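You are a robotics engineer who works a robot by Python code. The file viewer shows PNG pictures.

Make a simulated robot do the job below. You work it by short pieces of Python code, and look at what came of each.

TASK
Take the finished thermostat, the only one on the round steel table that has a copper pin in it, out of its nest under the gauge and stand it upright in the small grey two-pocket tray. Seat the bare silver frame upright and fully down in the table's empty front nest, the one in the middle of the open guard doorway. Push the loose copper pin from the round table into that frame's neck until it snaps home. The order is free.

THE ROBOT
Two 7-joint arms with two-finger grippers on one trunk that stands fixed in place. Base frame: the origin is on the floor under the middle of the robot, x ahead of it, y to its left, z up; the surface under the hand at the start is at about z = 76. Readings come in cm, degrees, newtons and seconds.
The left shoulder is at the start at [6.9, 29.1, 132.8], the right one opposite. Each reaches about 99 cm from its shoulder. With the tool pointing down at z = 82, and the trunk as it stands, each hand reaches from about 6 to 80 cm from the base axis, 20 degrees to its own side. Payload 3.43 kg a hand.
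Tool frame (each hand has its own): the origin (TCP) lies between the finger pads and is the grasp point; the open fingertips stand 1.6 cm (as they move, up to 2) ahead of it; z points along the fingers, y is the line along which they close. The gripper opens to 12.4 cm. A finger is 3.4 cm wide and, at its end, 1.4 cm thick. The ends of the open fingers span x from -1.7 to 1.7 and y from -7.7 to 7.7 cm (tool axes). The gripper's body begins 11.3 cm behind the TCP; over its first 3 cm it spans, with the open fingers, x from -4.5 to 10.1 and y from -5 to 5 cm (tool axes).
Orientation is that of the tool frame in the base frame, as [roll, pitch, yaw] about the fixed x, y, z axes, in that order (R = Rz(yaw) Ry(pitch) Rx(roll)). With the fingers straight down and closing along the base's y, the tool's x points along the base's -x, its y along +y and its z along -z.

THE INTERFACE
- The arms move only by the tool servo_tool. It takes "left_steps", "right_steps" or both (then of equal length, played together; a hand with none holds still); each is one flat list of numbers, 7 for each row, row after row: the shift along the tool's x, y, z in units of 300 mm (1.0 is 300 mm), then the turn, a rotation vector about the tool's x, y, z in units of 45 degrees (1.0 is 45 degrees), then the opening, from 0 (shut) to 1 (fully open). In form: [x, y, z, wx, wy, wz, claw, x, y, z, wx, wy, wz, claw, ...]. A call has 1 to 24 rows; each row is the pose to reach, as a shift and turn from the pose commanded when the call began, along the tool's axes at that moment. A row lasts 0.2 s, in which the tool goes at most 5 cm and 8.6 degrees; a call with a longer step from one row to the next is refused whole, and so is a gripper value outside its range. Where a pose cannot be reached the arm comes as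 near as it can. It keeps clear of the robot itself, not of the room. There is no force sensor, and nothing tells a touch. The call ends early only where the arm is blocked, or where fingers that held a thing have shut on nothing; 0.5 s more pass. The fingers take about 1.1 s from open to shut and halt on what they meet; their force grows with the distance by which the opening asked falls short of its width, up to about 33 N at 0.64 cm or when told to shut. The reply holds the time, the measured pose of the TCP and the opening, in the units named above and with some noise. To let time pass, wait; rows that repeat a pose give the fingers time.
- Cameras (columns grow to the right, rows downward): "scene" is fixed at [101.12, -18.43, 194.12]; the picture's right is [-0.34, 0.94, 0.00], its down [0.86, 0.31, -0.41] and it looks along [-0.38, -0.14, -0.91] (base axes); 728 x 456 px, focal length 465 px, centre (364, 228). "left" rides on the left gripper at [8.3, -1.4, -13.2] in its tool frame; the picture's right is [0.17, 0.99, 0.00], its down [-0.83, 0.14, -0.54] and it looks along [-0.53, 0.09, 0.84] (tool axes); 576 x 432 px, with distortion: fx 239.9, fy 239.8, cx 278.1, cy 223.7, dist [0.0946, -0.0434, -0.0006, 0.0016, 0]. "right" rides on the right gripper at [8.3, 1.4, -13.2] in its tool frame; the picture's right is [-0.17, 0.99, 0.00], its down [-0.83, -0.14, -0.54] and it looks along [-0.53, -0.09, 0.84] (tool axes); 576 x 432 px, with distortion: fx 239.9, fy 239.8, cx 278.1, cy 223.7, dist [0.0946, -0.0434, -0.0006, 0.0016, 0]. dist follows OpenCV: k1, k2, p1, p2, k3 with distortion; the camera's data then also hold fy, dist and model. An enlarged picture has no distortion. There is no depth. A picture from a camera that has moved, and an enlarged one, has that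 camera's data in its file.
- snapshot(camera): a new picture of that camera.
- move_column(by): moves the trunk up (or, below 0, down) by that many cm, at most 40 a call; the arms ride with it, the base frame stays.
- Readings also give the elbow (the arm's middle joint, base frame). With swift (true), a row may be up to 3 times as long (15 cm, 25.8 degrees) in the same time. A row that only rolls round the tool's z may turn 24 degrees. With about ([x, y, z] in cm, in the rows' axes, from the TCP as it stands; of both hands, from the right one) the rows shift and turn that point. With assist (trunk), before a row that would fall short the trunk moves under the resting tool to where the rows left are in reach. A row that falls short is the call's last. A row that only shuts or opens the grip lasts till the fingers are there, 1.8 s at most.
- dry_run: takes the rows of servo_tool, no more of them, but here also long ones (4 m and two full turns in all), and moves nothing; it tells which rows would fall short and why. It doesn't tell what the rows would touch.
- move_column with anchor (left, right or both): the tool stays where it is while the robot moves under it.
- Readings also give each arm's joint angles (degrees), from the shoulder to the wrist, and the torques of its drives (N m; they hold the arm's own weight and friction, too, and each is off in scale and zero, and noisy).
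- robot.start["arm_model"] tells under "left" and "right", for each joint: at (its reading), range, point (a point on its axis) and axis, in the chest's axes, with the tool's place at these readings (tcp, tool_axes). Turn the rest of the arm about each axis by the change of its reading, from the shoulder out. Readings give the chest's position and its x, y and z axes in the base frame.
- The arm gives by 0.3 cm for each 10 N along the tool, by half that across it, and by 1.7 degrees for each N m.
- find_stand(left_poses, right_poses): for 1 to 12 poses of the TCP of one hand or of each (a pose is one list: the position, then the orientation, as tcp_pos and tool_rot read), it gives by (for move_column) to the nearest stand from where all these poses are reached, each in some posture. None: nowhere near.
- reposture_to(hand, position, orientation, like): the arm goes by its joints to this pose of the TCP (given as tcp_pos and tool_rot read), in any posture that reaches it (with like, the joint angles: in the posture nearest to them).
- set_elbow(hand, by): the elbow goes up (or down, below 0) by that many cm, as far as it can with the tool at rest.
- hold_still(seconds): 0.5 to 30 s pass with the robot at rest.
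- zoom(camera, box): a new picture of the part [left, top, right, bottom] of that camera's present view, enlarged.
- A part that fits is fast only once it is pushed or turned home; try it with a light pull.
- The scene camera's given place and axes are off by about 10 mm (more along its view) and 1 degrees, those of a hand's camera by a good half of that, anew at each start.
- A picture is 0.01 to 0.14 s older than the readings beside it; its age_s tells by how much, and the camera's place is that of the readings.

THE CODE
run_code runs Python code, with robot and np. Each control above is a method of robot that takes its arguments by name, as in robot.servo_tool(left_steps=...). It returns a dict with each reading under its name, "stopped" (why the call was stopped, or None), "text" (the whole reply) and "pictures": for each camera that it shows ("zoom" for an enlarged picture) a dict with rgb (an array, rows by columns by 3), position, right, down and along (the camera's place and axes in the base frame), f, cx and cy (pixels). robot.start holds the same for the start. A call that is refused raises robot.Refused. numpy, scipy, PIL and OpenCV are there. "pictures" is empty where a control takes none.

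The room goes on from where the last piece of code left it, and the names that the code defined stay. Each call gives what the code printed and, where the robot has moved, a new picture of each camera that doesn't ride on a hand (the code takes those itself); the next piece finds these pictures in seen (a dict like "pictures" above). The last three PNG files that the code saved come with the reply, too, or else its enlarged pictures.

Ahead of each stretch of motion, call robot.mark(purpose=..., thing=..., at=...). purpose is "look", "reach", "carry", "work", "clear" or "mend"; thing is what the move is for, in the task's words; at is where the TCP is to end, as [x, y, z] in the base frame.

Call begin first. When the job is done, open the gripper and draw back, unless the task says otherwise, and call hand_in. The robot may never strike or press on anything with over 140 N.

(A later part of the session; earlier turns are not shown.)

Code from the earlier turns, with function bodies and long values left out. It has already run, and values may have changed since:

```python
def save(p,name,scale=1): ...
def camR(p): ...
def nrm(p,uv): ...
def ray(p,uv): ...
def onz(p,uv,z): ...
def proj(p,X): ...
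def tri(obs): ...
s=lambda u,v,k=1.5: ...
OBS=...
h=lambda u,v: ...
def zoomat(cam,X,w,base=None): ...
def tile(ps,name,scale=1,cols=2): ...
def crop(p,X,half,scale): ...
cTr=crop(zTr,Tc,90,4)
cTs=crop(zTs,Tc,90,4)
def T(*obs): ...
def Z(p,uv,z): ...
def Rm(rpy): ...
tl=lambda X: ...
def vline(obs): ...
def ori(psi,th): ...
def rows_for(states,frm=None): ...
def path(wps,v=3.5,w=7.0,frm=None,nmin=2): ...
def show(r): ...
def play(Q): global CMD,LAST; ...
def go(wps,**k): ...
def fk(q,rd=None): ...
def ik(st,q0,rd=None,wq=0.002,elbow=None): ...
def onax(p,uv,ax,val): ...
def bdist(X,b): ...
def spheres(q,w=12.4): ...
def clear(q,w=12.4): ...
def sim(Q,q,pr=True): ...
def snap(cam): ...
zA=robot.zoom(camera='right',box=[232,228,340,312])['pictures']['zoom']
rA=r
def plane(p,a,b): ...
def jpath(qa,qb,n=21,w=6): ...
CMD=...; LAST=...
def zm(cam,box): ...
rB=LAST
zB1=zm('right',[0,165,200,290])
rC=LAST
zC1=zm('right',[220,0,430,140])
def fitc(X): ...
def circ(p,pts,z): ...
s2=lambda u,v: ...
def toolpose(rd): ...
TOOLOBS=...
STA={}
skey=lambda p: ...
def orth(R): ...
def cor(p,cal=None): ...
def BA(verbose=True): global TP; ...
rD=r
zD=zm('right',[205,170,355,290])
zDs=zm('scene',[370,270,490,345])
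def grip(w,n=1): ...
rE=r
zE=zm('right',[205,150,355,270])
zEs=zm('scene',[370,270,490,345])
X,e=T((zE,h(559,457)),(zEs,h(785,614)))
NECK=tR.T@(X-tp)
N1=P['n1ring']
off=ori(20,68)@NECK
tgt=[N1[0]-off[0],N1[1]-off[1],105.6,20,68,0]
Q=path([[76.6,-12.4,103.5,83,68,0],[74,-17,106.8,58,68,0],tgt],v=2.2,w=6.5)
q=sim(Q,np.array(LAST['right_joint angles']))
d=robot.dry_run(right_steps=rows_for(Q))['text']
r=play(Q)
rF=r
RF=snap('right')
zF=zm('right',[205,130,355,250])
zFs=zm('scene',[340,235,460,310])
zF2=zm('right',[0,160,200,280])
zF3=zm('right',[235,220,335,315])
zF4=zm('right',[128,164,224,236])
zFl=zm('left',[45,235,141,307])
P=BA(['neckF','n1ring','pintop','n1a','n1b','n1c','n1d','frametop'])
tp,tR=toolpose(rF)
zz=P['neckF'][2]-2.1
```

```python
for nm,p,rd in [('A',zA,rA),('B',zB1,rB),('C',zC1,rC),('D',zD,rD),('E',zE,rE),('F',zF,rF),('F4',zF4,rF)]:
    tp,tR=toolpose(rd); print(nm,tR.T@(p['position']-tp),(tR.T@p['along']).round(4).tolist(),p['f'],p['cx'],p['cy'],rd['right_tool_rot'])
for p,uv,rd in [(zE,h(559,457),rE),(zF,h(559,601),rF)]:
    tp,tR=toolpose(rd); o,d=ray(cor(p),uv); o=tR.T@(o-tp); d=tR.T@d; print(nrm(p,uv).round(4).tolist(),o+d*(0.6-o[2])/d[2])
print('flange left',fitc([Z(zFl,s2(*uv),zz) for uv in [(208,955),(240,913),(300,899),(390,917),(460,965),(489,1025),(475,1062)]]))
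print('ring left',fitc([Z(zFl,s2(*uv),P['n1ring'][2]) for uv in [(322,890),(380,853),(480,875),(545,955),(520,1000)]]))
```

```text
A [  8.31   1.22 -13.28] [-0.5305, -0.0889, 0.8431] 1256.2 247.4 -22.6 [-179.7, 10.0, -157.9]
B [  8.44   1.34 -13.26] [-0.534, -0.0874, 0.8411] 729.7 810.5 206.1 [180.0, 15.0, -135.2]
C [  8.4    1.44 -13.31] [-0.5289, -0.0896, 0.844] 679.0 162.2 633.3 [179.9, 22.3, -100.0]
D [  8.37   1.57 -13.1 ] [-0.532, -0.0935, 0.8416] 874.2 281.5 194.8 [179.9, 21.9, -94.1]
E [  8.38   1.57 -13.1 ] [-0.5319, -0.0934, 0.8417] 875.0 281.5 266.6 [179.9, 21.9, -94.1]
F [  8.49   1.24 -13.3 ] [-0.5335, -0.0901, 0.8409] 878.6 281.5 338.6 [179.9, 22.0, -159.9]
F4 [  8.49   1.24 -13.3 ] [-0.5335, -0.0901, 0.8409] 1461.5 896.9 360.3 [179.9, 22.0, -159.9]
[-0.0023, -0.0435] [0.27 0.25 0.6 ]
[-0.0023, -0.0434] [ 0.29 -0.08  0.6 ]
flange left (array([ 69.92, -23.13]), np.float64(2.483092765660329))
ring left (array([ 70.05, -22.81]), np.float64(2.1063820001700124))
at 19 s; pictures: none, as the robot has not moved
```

```python
Mpos=np.array([8.3,1.4,-13.2]); MR=orth(np.array([[-0.166,0.986,0],[-0.83,-0.14,-0.54],[-0.532,-0.09,0.842]]).T)
def fixcam(p,rd):
    if 'orig' not in p: p['orig']={k:p[k] for k in('position','right','down','along')}
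    tp,tR=toolpose(rd); p['position']=tp+tR@Mpos; p['right'],p['down'],p['along']=(tR@MR).T
RDS=[robot.start,rA,rB,rC,rD,rF]
for nm,p in list(globals().items()):
    if isinstance(p,dict) and p.get('cam')=='right' and 'rgb' in p:
        rd=min(RDS,key=lambda rd:np.linalg.norm(toolpose(rd)[0]+toolpose(rd)[1]@Mpos-p['position'])); fixcam(p,rd)
fixcam(zE,rE); STA.clear()
for k,uv in {'n2p1':(328,357),'n2p2':(213,469),'n2s1':(41,410),'n2s2':(80,502)}.items(): OBS[k].append((zF2,s(*uv)))
OBS['pintop'].append((zF4,s(394,430)))
for k,uv in {'pock1':(291,903),'pock2':(467,1005),'tscrew':(212,1079),'tray1':(329,781)}.items(): OBS[k].append((zF3,s2(*uv)))
for k,uv in {'n1a':(259,862),'n1b':(465,814),'n1c':(611,987)}.items(): OBS[k]=[o for o in OBS[k] if o[0]['cam']!='left']+[(zFl,s2(*uv))]
TOOLOBS+=[(3,1,-1,zF,h(308,709),rF),(3,1,1,zF,h(777,641),rF),(3,-1,-1,zF3,s2(203,928),rF),(3,-1,1,zF3,s2(614,873),rF),
(3,-1,-1,zFs,h(594,318),rF),(3,1,-1,zFs,h(589,213),rF),(3,-1,1,zFs,h(817,319),rF),(3,1,1,zFs,h(808,214),rF)]
P=BA(['neckF','n1ring','pintop','n1a','n1b','n1c','n1d','frametop','pock1','pock2','Tpin','n2s1','n2p1'])
tp,tR=toolpose(rF); print(tR.T@(P['neckF']-tp))
```

```text
scene [-0.16 -0.05 -0.78 -0.6   0.43 -2.83] [0.13 0.1  0.05 0.17 0.23 0.13]
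left [ 0.07 -0.09  0.15  0.48 -0.21 -0.26] [0.14 0.13 0.1  0.11 0.11 0.24]
right [ 0.36  0.13  0.12 -0.02  0.27 -0.66] [0.05 0.05 0.06 0.02 0.07 0.08]
stations [[ 0.08  0.01  0.    0.   -0.01  0.  ]
 [-0.08  0.07  0.01  0.03  0.01 -0.  ]
 [-0.06  0.01  0.02 -0.    0.01 -0.01]
 [ 0.02 -0.05 -0.01 -0.02 -0.03 -0.01]
 [ 0.02 -0.04 -0.03 -0.    0.02  0.01]
 [ 0.02  0.01  0.    0.01 -0.    0.  ]]
pads [[ 1.21  3.25 -2.07]
 [ 1.21  2.69 -2.07]
 [ 1.21  5.57 -2.22]
 [ 1.21  1.87 -2.24]]
tool res [1.1 0.4 0.2 0.6 0.7 1.  0.4 0.2 0.2 0.5 0.8 0.7 1.1 0.2 1.  0.4 0.7 0.8 0.5 0.5 0.3 0.6 0.3 0.5]
pintop [ 78.03 -31.94  99.16] [0.04 0.04 0.1 ] [1.4 0.7 0.5 0.3 0.5 0.3 0.3]
n1a [ 69.05 -25.86 100.44] [0.04 0.03 0.1 ] [0.6 2.6 0.6 1.  0.9 0.6]
n1b [ 67.14 -21.55 100.42] [0.03 0.03 0.1 ] [1.8 1.2 1.5 0.5 0.7]
n1c [ 71.42 -19.61 100.43] [0.03 0.04 0.1 ] [0.7 0.8 0.7 2.1 0.8]
n1d [ 73.34 -23.92 100.43] [0.03 0.03 0.1 ] [0.9 1.5 0.6 0.6 0.4 1.7]
n1ring [ 70.21 -22.71 100.74] [0.03 0.03 0.11] [1.  1.3 0.9 0.2]
n2p1 [ 84.32 -43.14  97.48] [0.07 0.05 0.11] [2.7 0.8 0.4 1.9 1. ]
frametop [ 77.04 -11.88  99.25] [0.03 0.04 0.1 ] [0.2 1.8 0.2 0.2 0.7 0.5 0.4]
n2s1 [ 82.52 -46.99 100.43] [0.06 0.05 0.1 ] [0.7 1.3 0.6 0.8 0.9]
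Tpin [ 84.03 -50.09 105.68] [0.12 0.08 0.13] [0.1 0.1]
pock1 [ 89.57 -20.74  97.62] [0.05 0.05 0.11] [0.3 0.4 0.4 0.3]
pock2 [ 94.55 -15.51  97.61] [0.05 0.05 0.11] [0.  0.4 0.7 0.8]
neckF [ 70.13 -23.01 104.84] [0.04 0.03 0.1 ] [0.3 0.5]
[ 0.21 -0.02  0.72]
at 19 s; pictures: none, as the robot has not moved
```

```python
def zm(cam,box):
    z=robot.zoom(camera=cam,box=[float(v) for v in box])['pictures']['zoom']; z['cam']=cam
    if cam=='right': fixcam(z,LAST)
    return z
def snap(cam):
    p=robot.snapshot(camera=cam)['pictures'][cam]; p['cam']=cam
    if cam=='right': fixcam(p,LAST)
    return p
def rel(dx=0,dy=0,dz=0,w=None):
    q=CMD.copy(); q[:3]+=[dx,dy,dz]
    if w is not None: q[5]=w
    return q
goal=np.array(rF['right_tcp_pos'])+[0.11,0.29,0]; print(goal)
r=play([rel(.06,.17,-.15),rel(.12,.33,-.4),rel(.13,.35,-.55)]); rG=r
zG=zm('right',[205,130,355,250]); zGs=zm('scene',[340,235,460,310])
save(zG,'b.png',2); save(zGs,'c.png',2)
```

```text
[ 70.17 -22.73 105.59]
t 20.4 stopped None tcp [70.16, -22.85, 105.03] err [ 0.01 -0.08 -0.02] rot err [0.09 0.03 0.14] w 2.24
  q [127.5, 32.6, -107.8, 88.7, -61.5, -1.9, 126.9] tau [26.59, -1.51, 10.21, -1.5, 0.87, -0.25, -0.05] elbow [39.86, -47.56, 139.41] chest [5.02, -0.01, 133.82]
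at 20 s; pictures: scene, b.png, c.png
```

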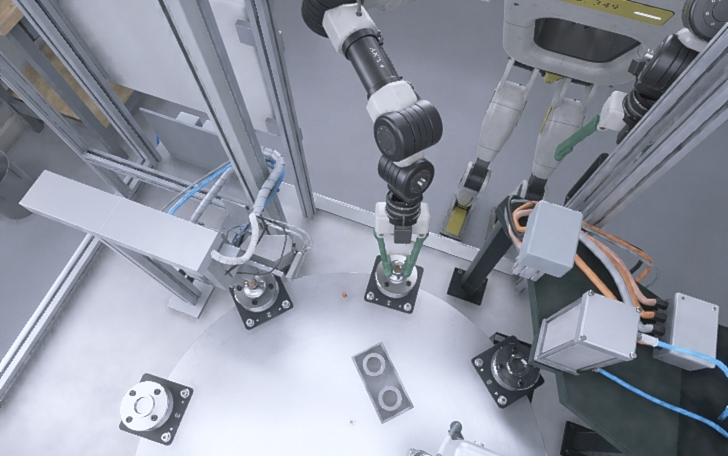

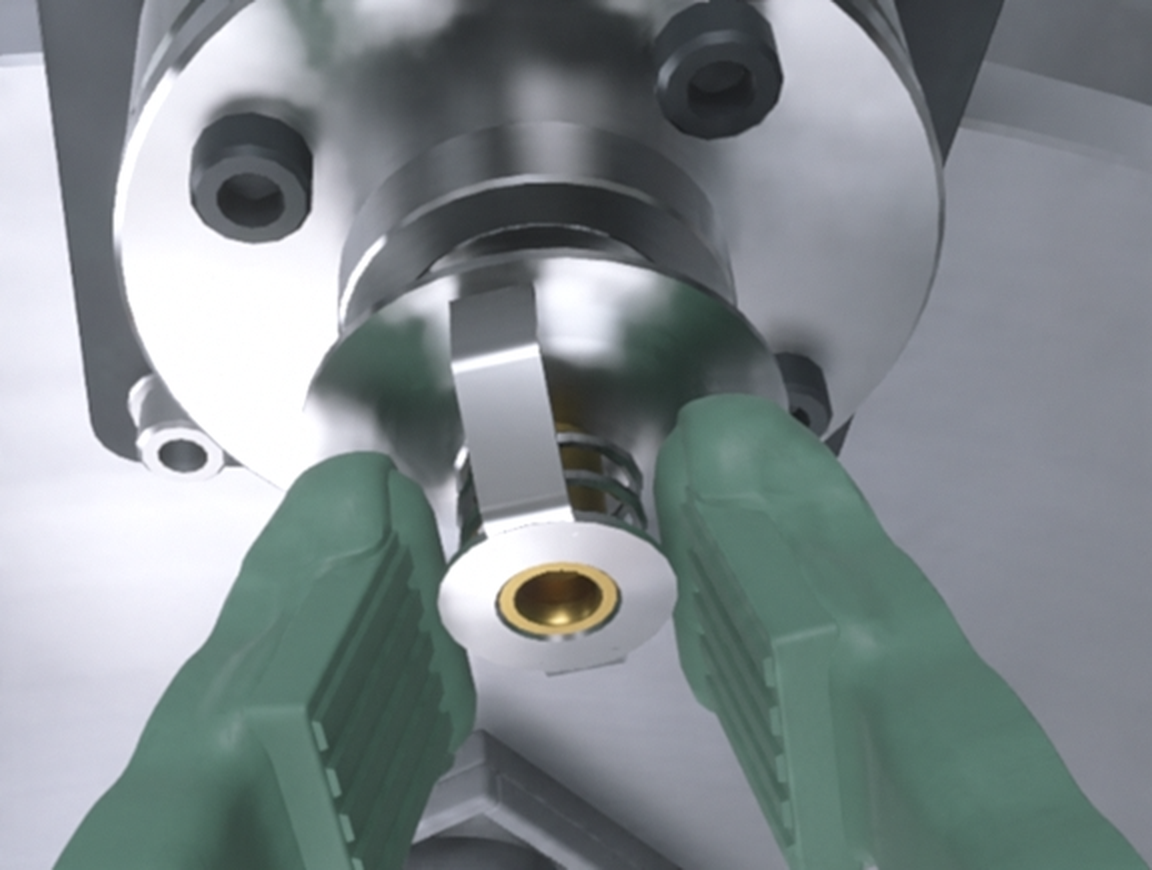

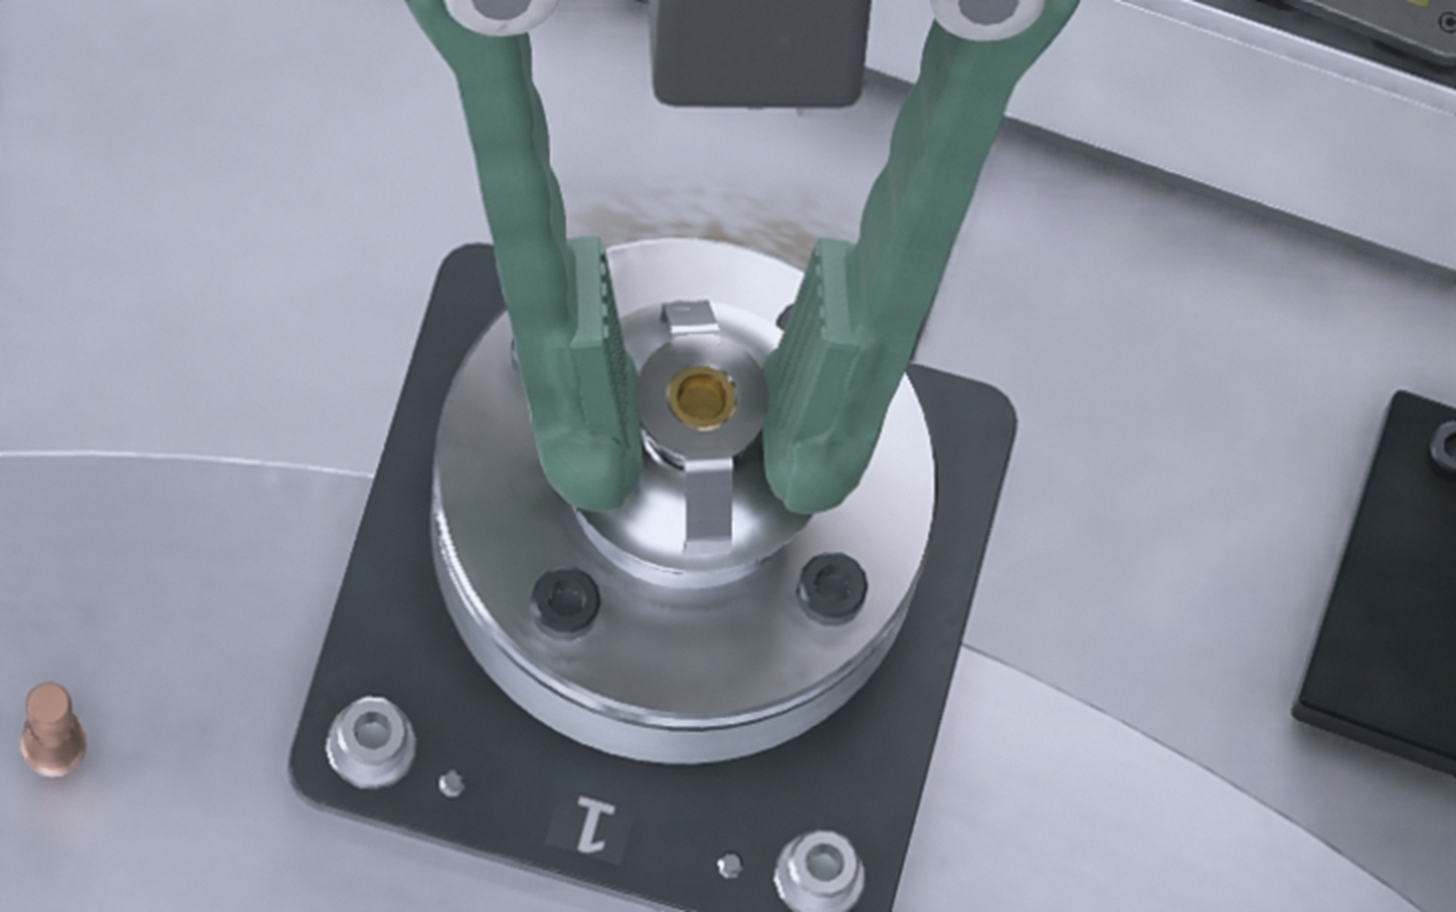

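```python
for k,uv in {'n1a':(249,199),'n1b':(719,88),'n1p1':(183,455)}.items(): OBS[k].append((zG,h(*uv)))
OBS['neckG']=[(zG,h(559,601)),(zGs,h(701,398))]
P=BA(['neckF','neckG','n1ring','n1a','n1b','n1c','n1d'])
print(np.mean([P[k] for k in('n1a','n1b','n1c','n1d')],0))
print('ring hand',fitc([Z(zG,h(*uv),P['n1ring'][2]) for uv in [(545,182),(395,235),(343,320),(685,230),(735,300)]]))
```

```text
scene [-0.14 -0.04 -0.76 -0.62  0.44 -2.82] [0.13 0.1  0.05 0.17 0.23 0.12]
left [ 0.08 -0.1   0.17  0.48 -0.21 -0.28] [0.14 0.13 0.1  0.11 0.1  0.23]
right [ 0.37  0.12  0.14 -0.01  0.28 -0.68] [0.05 0.05 0.06 0.02 0.06 0.08]
stations [[ 0.08  0.01  0.   -0.   -0.01  0.  ]
 [-0.07  0.07  0.    0.03  0.01 -0.  ]
 [-0.06  0.01  0.02 -0.    0.01 -0.01]
 [ 0.02 -0.06 -0.02 -0.03 -0.03 -0.01]
 [-0.02  0.03  0.01  0.03  0.02  0.01]
 [ 0.03 -0.04 -0.02 -0.    0.01  0.  ]
 [ 0.03  0.01  0.    0.01 -0.01  0.  ]]
pads [[ 1.21  3.25 -2.09]
 [ 1.21  2.69 -2.08]
 [ 1.21  5.57 -2.24]
 [ 1.21  1.87 -2.26]]
tool res [1.2 0.5 0.3 0.6 0.7 1.  0.4 0.3 0.2 0.5 0.8 0.6 1.  0.2 0.9 0.5 0.8 0.9 0.4 0.5 0.1 0.6 0.5 0.6]
n1a [ 69.04 -25.89 100.44] [0.04 0.03 0.1 ] [0.8 2.4 0.8 1.2 0.8 0.4 0.8]
n1b [ 67.12 -21.55 100.43] [0.03 0.03 0.1 ] [1.6 1.1 1.7 0.3 0.8 0.7]
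n1c [ 71.41 -19.62 100.44] [0.03 0.03 0.1 ] [0.7 0.9 0.6 2.1 0.8]
n1d [ 73.32 -23.94 100.44] [0.03 0.03 0.1 ] [0.9 1.4 0.6 0.6 0.4 1.7]
n1ring [ 70.19 -22.73 100.75] [0.03 0.03 0.1 ] [1.  1.3 0.9 0.3]
neckF [ 70.12 -23.02 104.85] [0.04 0.03 0.1 ] [0.3 0.5]
neckG [ 70.31 -22.75 104.29] [0.04 0.03 0.1 ] [0.2 0.4]
[ 70.23 -22.75 100.44]
ring hand (array([ 70.31, -22.73]), np.float64(2.126993198164475))
at 20 s; pictures: none, as the robot has not moved
```

```python
r=play([rel(-.06,0.01,-.15),rel(-.07,.01,-.45),rel(-.07,.01,-.8),rel(-.07,.01,-1.15),rel(-.07,.01,-1.4)]); rH=r
zH=zm('right',[205,130,355,250]); zHs=zm('scene',[340,235,460,310]); zHl=zm('left',[45,235,141,307])
save(zH,'a.png',2); save(zHs,'b.png',2); save(zHl,'c.png',1.5)
```

```text
t 21.8 stopped None tcp [70.04, -22.68, 103.76] err [-0.04  0.08  0.11] rot err [ 0.28 -0.22  0.08] w 2.24
  q [126.1, 32.8, -107.9, 89.1, -60.5, -3.3, 126.8] tau [24.63, -0.94, 9.39, -1.31, 0.31, 0.13, -0.04] elbow [40.43, -47.27, 138.52] chest [4.99, 0.0, 133.83]
at 22 s; pictures: scene, a.png, b.png, c.png
```

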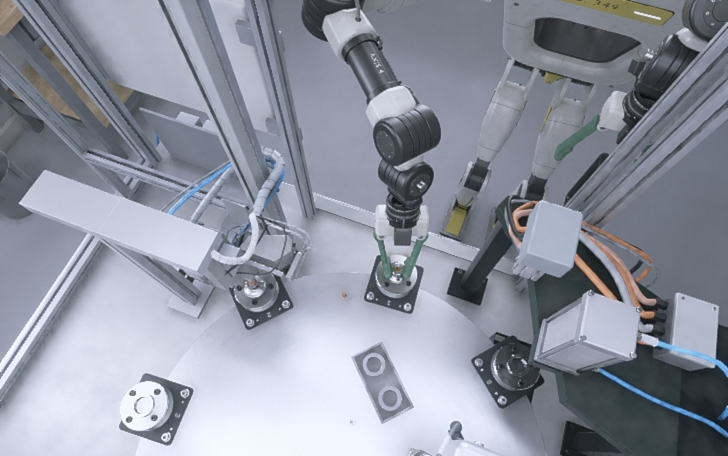

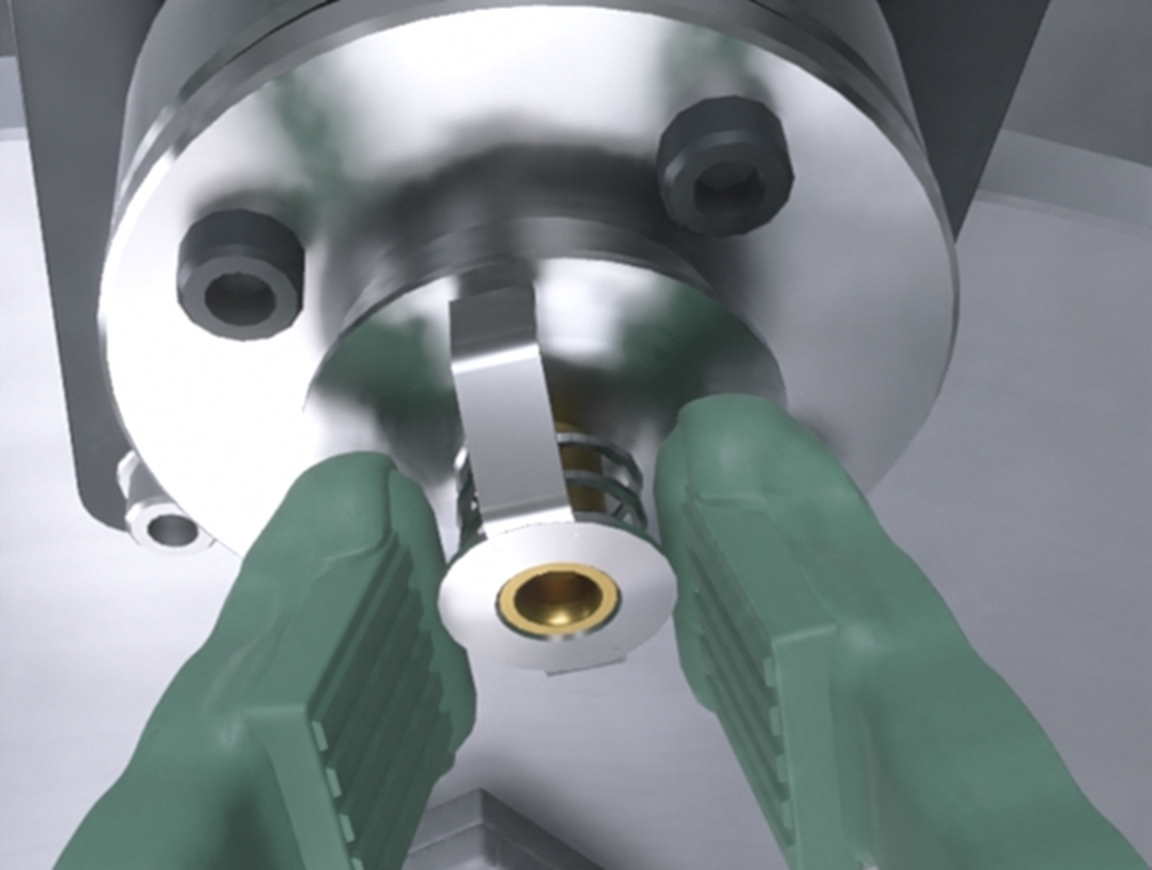

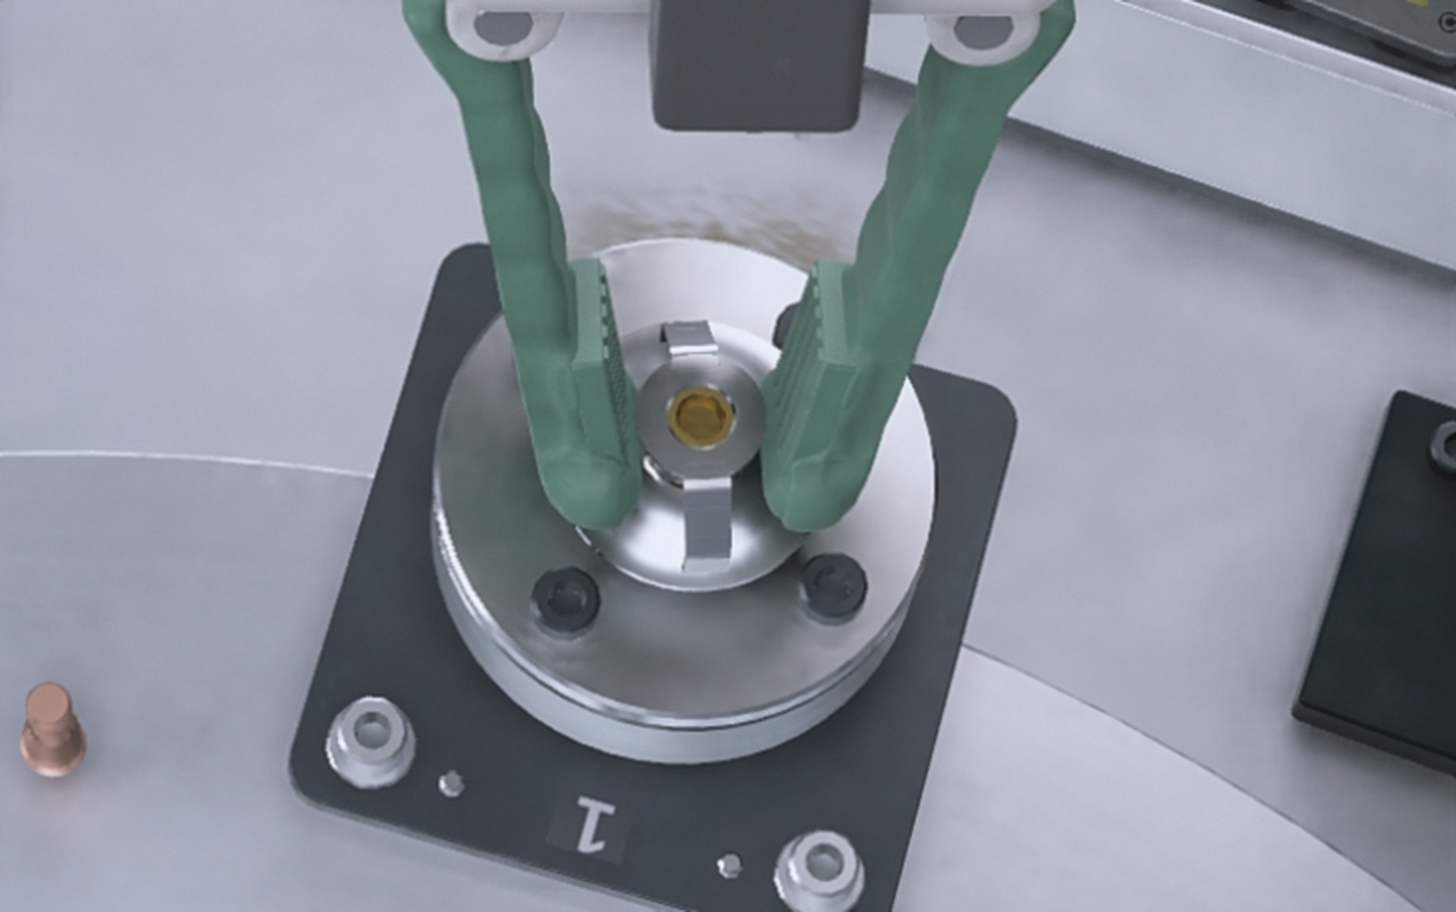

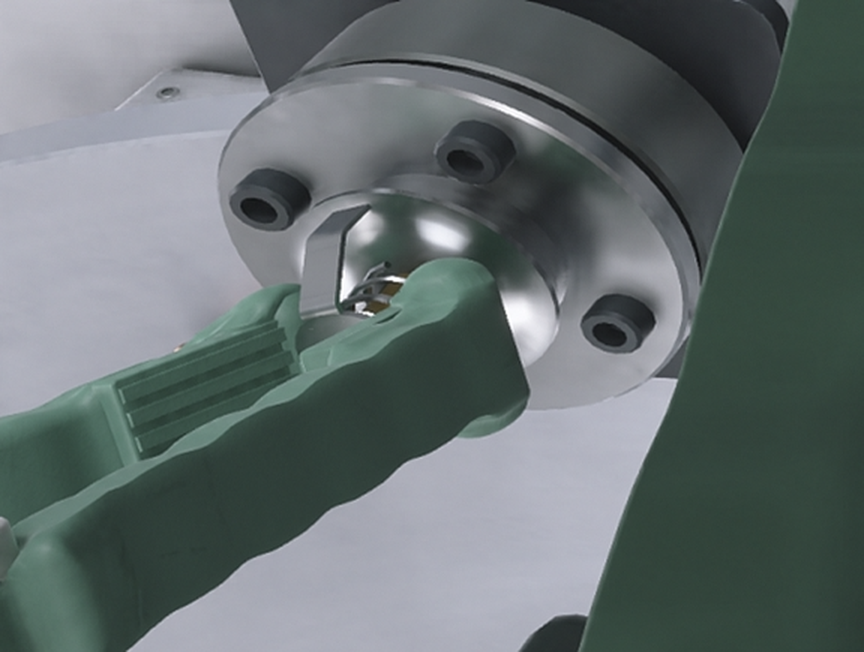

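```python
for k,uv in {'n1a':(240,299),'n1b':(729,190)}.items(): OBS[k].append((zH,h(*uv)))
OBS['neckH']=[(zH,h(559,601)),(zHs,h(700,417))]
OBS['Tneck']=[(cTs,(303,338)),(cTr,(342,422))]
P=BA(['neckH','Tneck','Tpin','n1ring','pintop'])
PT_=P['pintop']
def axis_pt(p,uv,xy):
    o,d=ray(cor(p),uv); t=((np.array(xy[:2])-o[:2])@d[:2])/(d[:2]@d[:2]); X=o+t*d; return X[2],np.linalg.norm(X[:2]-xy[:2])
for nm,uv in [('botL',(410,222)),('botR',(475,228)),('collarL',(379,252)),('collarR',(488,268)),('shoulderL',(378,302)),('shoulderR',(470,318)),('topL',(357,418)),('topR',(435,428))]: print(nm,axis_pt(zF4,s(*uv),PT_))
Q=path([[69.6,-23,107.5,20,68,3.8],[73,-29,106.5,10,66,3.5],[77,-31.9,103,5,65,3]],v=2.5)
q=sim(Q,np.array(LAST['right_joint angles']))
```

```text
scene [-0.16 -0.04 -0.78 -0.61  0.44 -2.81] [0.13 0.1  0.05 0.17 0.23 0.12]
left [ 0.08 -0.09  0.15  0.48 -0.21 -0.25] [0.14 0.13 0.1  0.11 0.1  0.23]
right [ 0.35  0.13  0.12 -0.02  0.26 -0.65] [0.05 0.05 0.06 0.02 0.06 0.08]
stations [[ 0.08  0.02  0.    0.   -0.01  0.  ]
 [-0.08  0.07  0.    0.03  0.01 -0.  ]
 [-0.06  0.01  0.02 -0.    0.01 -0.01]
 [ 0.03 -0.05 -0.01 -0.06 -0.02 -0.  ]
 [ 0.02 -0.05 -0.01 -0.02 -0.03 -0.01]
 [-0.03  0.04  0.01  0.04  0.02  0.01]
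 [ 0.02 -0.05 -0.02 -0.    0.02  0.  ]
 [ 0.02  0.01  0.    0.01 -0.    0.  ]]
pads [[ 1.21  3.25 -2.06]
 [ 1.21  2.68 -2.06]
 [ 1.21  5.57 -2.21]
 [ 1.21  1.87 -2.23]]
tool res [1.2 0.4 0.2 0.6 0.7 1.1 0.3 0.2 0.2 0.5 0.8 0.7 1.1 0.2 1.  0.5 0.7 0.8 0.5 0.5 0.3 0.6 0.3 0.5]
pintop [ 78.03 -31.94  99.15] [0.04 0.03 0.1 ] [1.4 0.7 0.5 0.4 0.5 0.3 0.3]
n1ring [ 70.21 -22.71 100.73] [0.03 0.03 0.1 ] [1.  1.3 0.9 0.3]
Tpin [ 84.03 -50.09 105.67] [0.12 0.08 0.12] [0.1 0.1]
neckH [ 70.19 -22.68 102.95] [0.04 0.03 0.1 ] [0.1 0.1]
Tneck [ 83.92 -50.08 103.08] [0.05 0.05 0.11] [0.1 0.1]
botL (np.float64(96.0575114550021), np.float64(0.3613225707822791))
botR (np.float64(95.88690246357358), np.float64(0.3540524791579363))
collarL (np.float64(96.64906065788227), np.float64(0.6044812747822716))
collarR (np.float64(96.4716147978775), np.float64(0.5946383980408085))
shoulderL (np.float64(97.39276841273495), np.float64(0.48029531531747793))
shoulderR (np.float64(97.29912731517422), np.float64(0.5211783637281509))
topL (np.float64(99.10090614924245), np.float64(0.39105583574121433))
topR (np.float64(98.9995863483419), np.float64(0.41610971473204145))
[ 70. -23. 105.  20.  68.   1.] [ 127.   33. -108.   89.  -62.   -3.  127.] el [ 40. -47. 139.] 3.8 panel e0.00
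[ 70. -23. 107.  20.  68.   3.] [ 129.   33. -107.   90.  -63.   -1.  128.] el [ 40. -47. 141.] 3.7 panel e0.00
[ 70. -23. 107.  20.  68.   4.] [ 130.   33. -107.   90.  -64.   -1.  128.] el [ 40. -48. 141.] 3.5 panel e0.00
[ 71. -25. 107.  16.  67.   4.] [ 129.   35. -107.   89.  -64.   -2.  129.] el [ 39. -48. 141.] 2.9 panel e0.00
[ 72. -28. 107.  12.  66.   4.] [ 129.   36. -108.   86.  -63.   -3.  129.] el [ 39. -49. 140.] 2.4 panel e0.00
[ 74. -30. 106.   9.  66.   3.] [ 128.   36. -108.   83.  -62.   -3.  129.] el [ 39. -49. 140.] 2.4 panel e0.00
[ 75. -31. 105.   7.  65.   3.] [ 126.   35. -109.   79.  -60.   -4.  128.] el [ 40. -49. 139.] 2.7 panel e0.00
[ 76. -32. 104.   5.  65.   3.] [ 125.   34. -110.   76.  -59.   -3.  128.] el [ 40. -48. 138.] 2.0 gauge e0.00
[ 77. -32. 103.   5.  65.   3.] [ 124.   33. -110.   74.  -58.   -3.  127.] el [ 40. -48. 137.] 1.6 gauge e0.00
at 22 s; pictures: none, as the robot has not moved
```

```python
robot.mark(purpose='clear',thing='bare silver frame',at=[69.9,-22.9,106.6])
Q1=np.array([rel(w=2.6),rel(w=3.4),rel(0,0,.5,3.6),rel(-.05,-.02,1.6,3.6),[69.95,-22.9,106.6,17,68,3.6]])
Q2=path([[73,-28.3,106.4,2,66,3.2],[76.2,-31.8,102.2,-5,65,3.0]],frm=Q1[-1],v=2.5)
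q=sim(Q2,np.array(LAST['right_joint angles']))
d=robot.dry_run(right_steps=rows_for(np.vstack([Q1,Q2])))['text']; print(d); assert d.startswith('every')
r=play(Q1)
zI=zm('right',[215,120,345,220]); rI=r; zIs=zm('scene',[340,235,460,310])
robot.mark(purpose='reach',thing='loose copper pin',at=[77.65,-31.9,99.1])
r=play(Q2); rJ=r
RJ=snap('right'); zJ=zm('right',[215,150,345,250]); zJs=zm('scene',[310,240,430,315])
save(RJ,'a.png',2); tile([zI,zJ],'b.png',1.5,1); save(zJs,'c.png',2)
```

```text
[ 70. -24. 107.  14.  68.   4.] [ 129.   33. -107.   89.  -64.   -3.  133.] el [ 40. -47. 140.] 3.9 panel e0.00
[ 71. -25. 107.  10.  67.   3.] [ 128.   33. -107.   88.  -65.   -4.  135.] el [ 40. -48. 140.] 3.7 panel e0.00
[ 72. -27. 106.   4.  66.   3.] [ 128.   33. -107.   86.  -65.   -6.  138.] el [ 40. -48. 140.] 3.6 panel e0.00
[ 74. -29. 106.   0.  66.   3.] [ 128.   33. -108.   83.  -65.   -6.  140.] el [ 40. -48. 140.] 3.6 panel e0.00
[ 75. -31. 105.  -3.  65.   3.] [ 126.   33. -109.   79.  -64.   -7.  140.] el [ 40. -47. 139.] 3.7 post e0.00
[ 76. -31. 103.  -5.  65.   3.] [ 124.   32. -109.   77.  -62.   -8.  140.] el [ 41. -47. 138.] 3.4 gauge e0.00
[ 76. -32. 102.  -5.  65.   3.] [ 123.   32. -110.   76.  -61.   -8.  139.] el [ 41. -47. 137.] 3.1 gauge e0.00
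every row is in reach
t 23.8 stopped None tcp [69.85, -23.05, 106.54] err [-0.1  -0.15 -0.06] rot err [ 0.12  0.25 -0.23] w 3.69
  q [128.3, 32.4, -106.1, 89.5, -64.7, -2.5, 130.9] tau [26.9, -1.66, 10.47, -1.53, 0.59, -0.18, -0.01] elbow [40.34, -47.21, 140.19] chest [5.03, -0.01, 133.82]
t 25.7 stopped None tcp [76.11, -31.78, 102.12] err [-0.09  0.02 -0.08] rot err [ 0.16 -0.22 -0.02] w 2.98
  q [123.8, 32.3, -109.7, 76.4, -60.9, -8.1, 139.4] tau [28.27, -0.65, 9.93, -1.44, 0.69, -0.43, 0.09] elbow [40.92, -46.88, 137.23] chest [4.98, -0.02, 133.66]
at 26 s; pictures: scene, a.png, b.png, c.png
```

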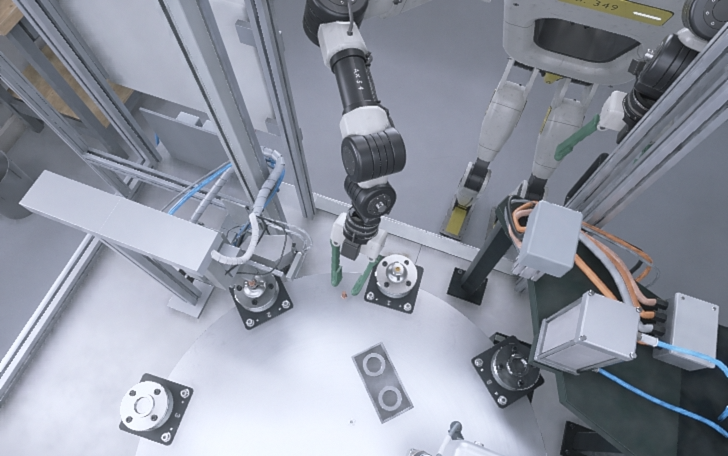

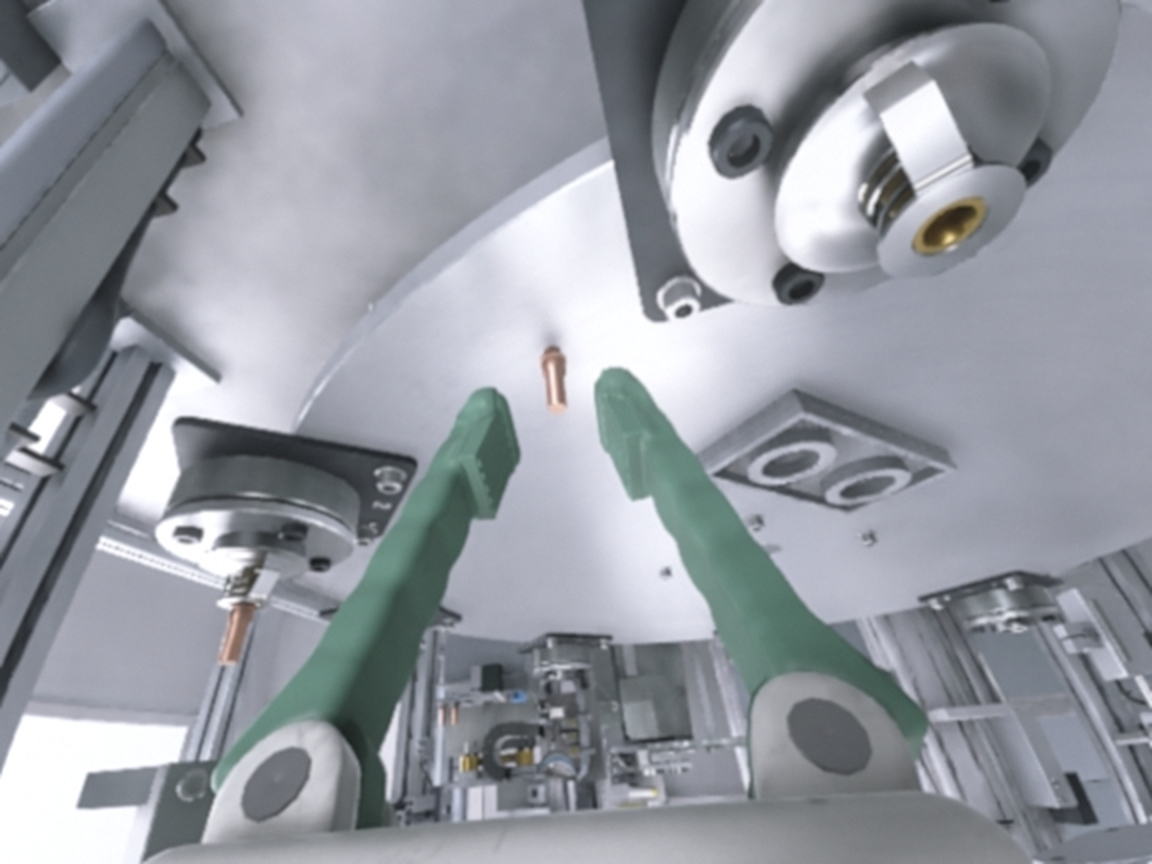

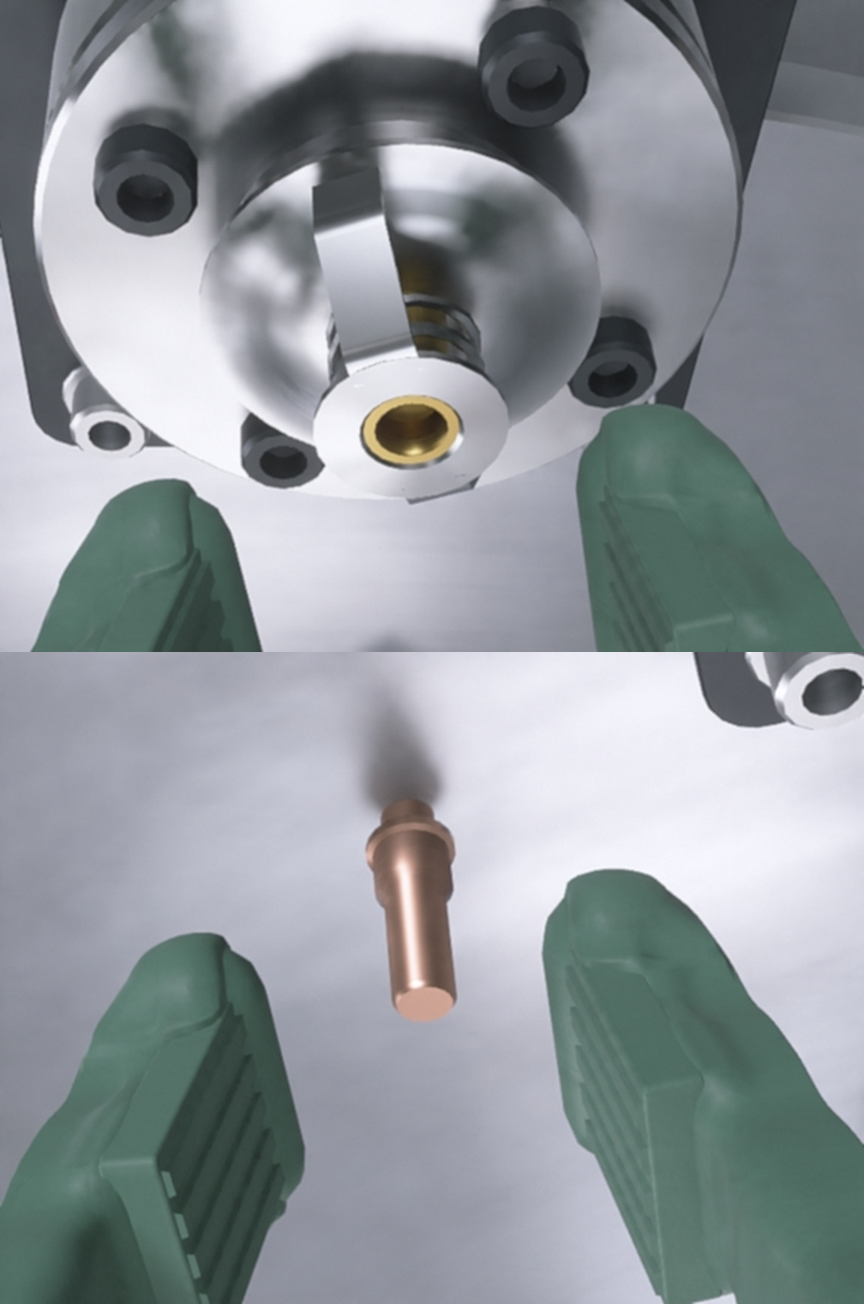

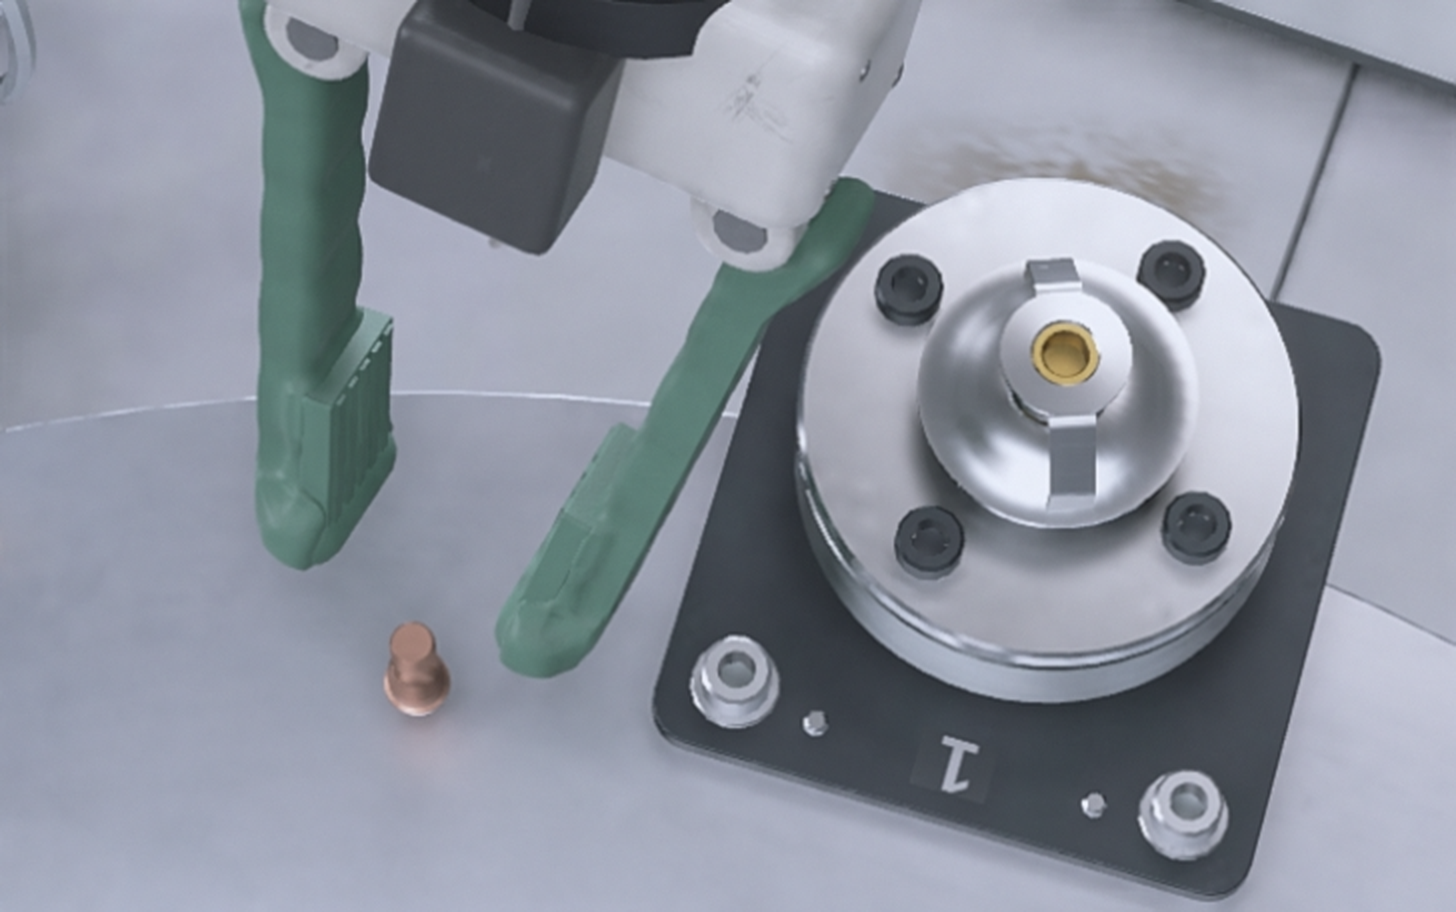

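```python
zJ2=zm('right',[60,225,215,345]); zJ3=zm('right',[20,340,140,432]); zJ4=zm('right',[320,0,560,170]); zJ5=zm('right',[340,185,490,280])
save(zJ2,'a.png',2); tile([zJ3,zJ5],'b.png',1.5,1); save(zJ4,'c.png',2)
```

```text
at 26 s; pictures: a.png, b.png, c.png
```

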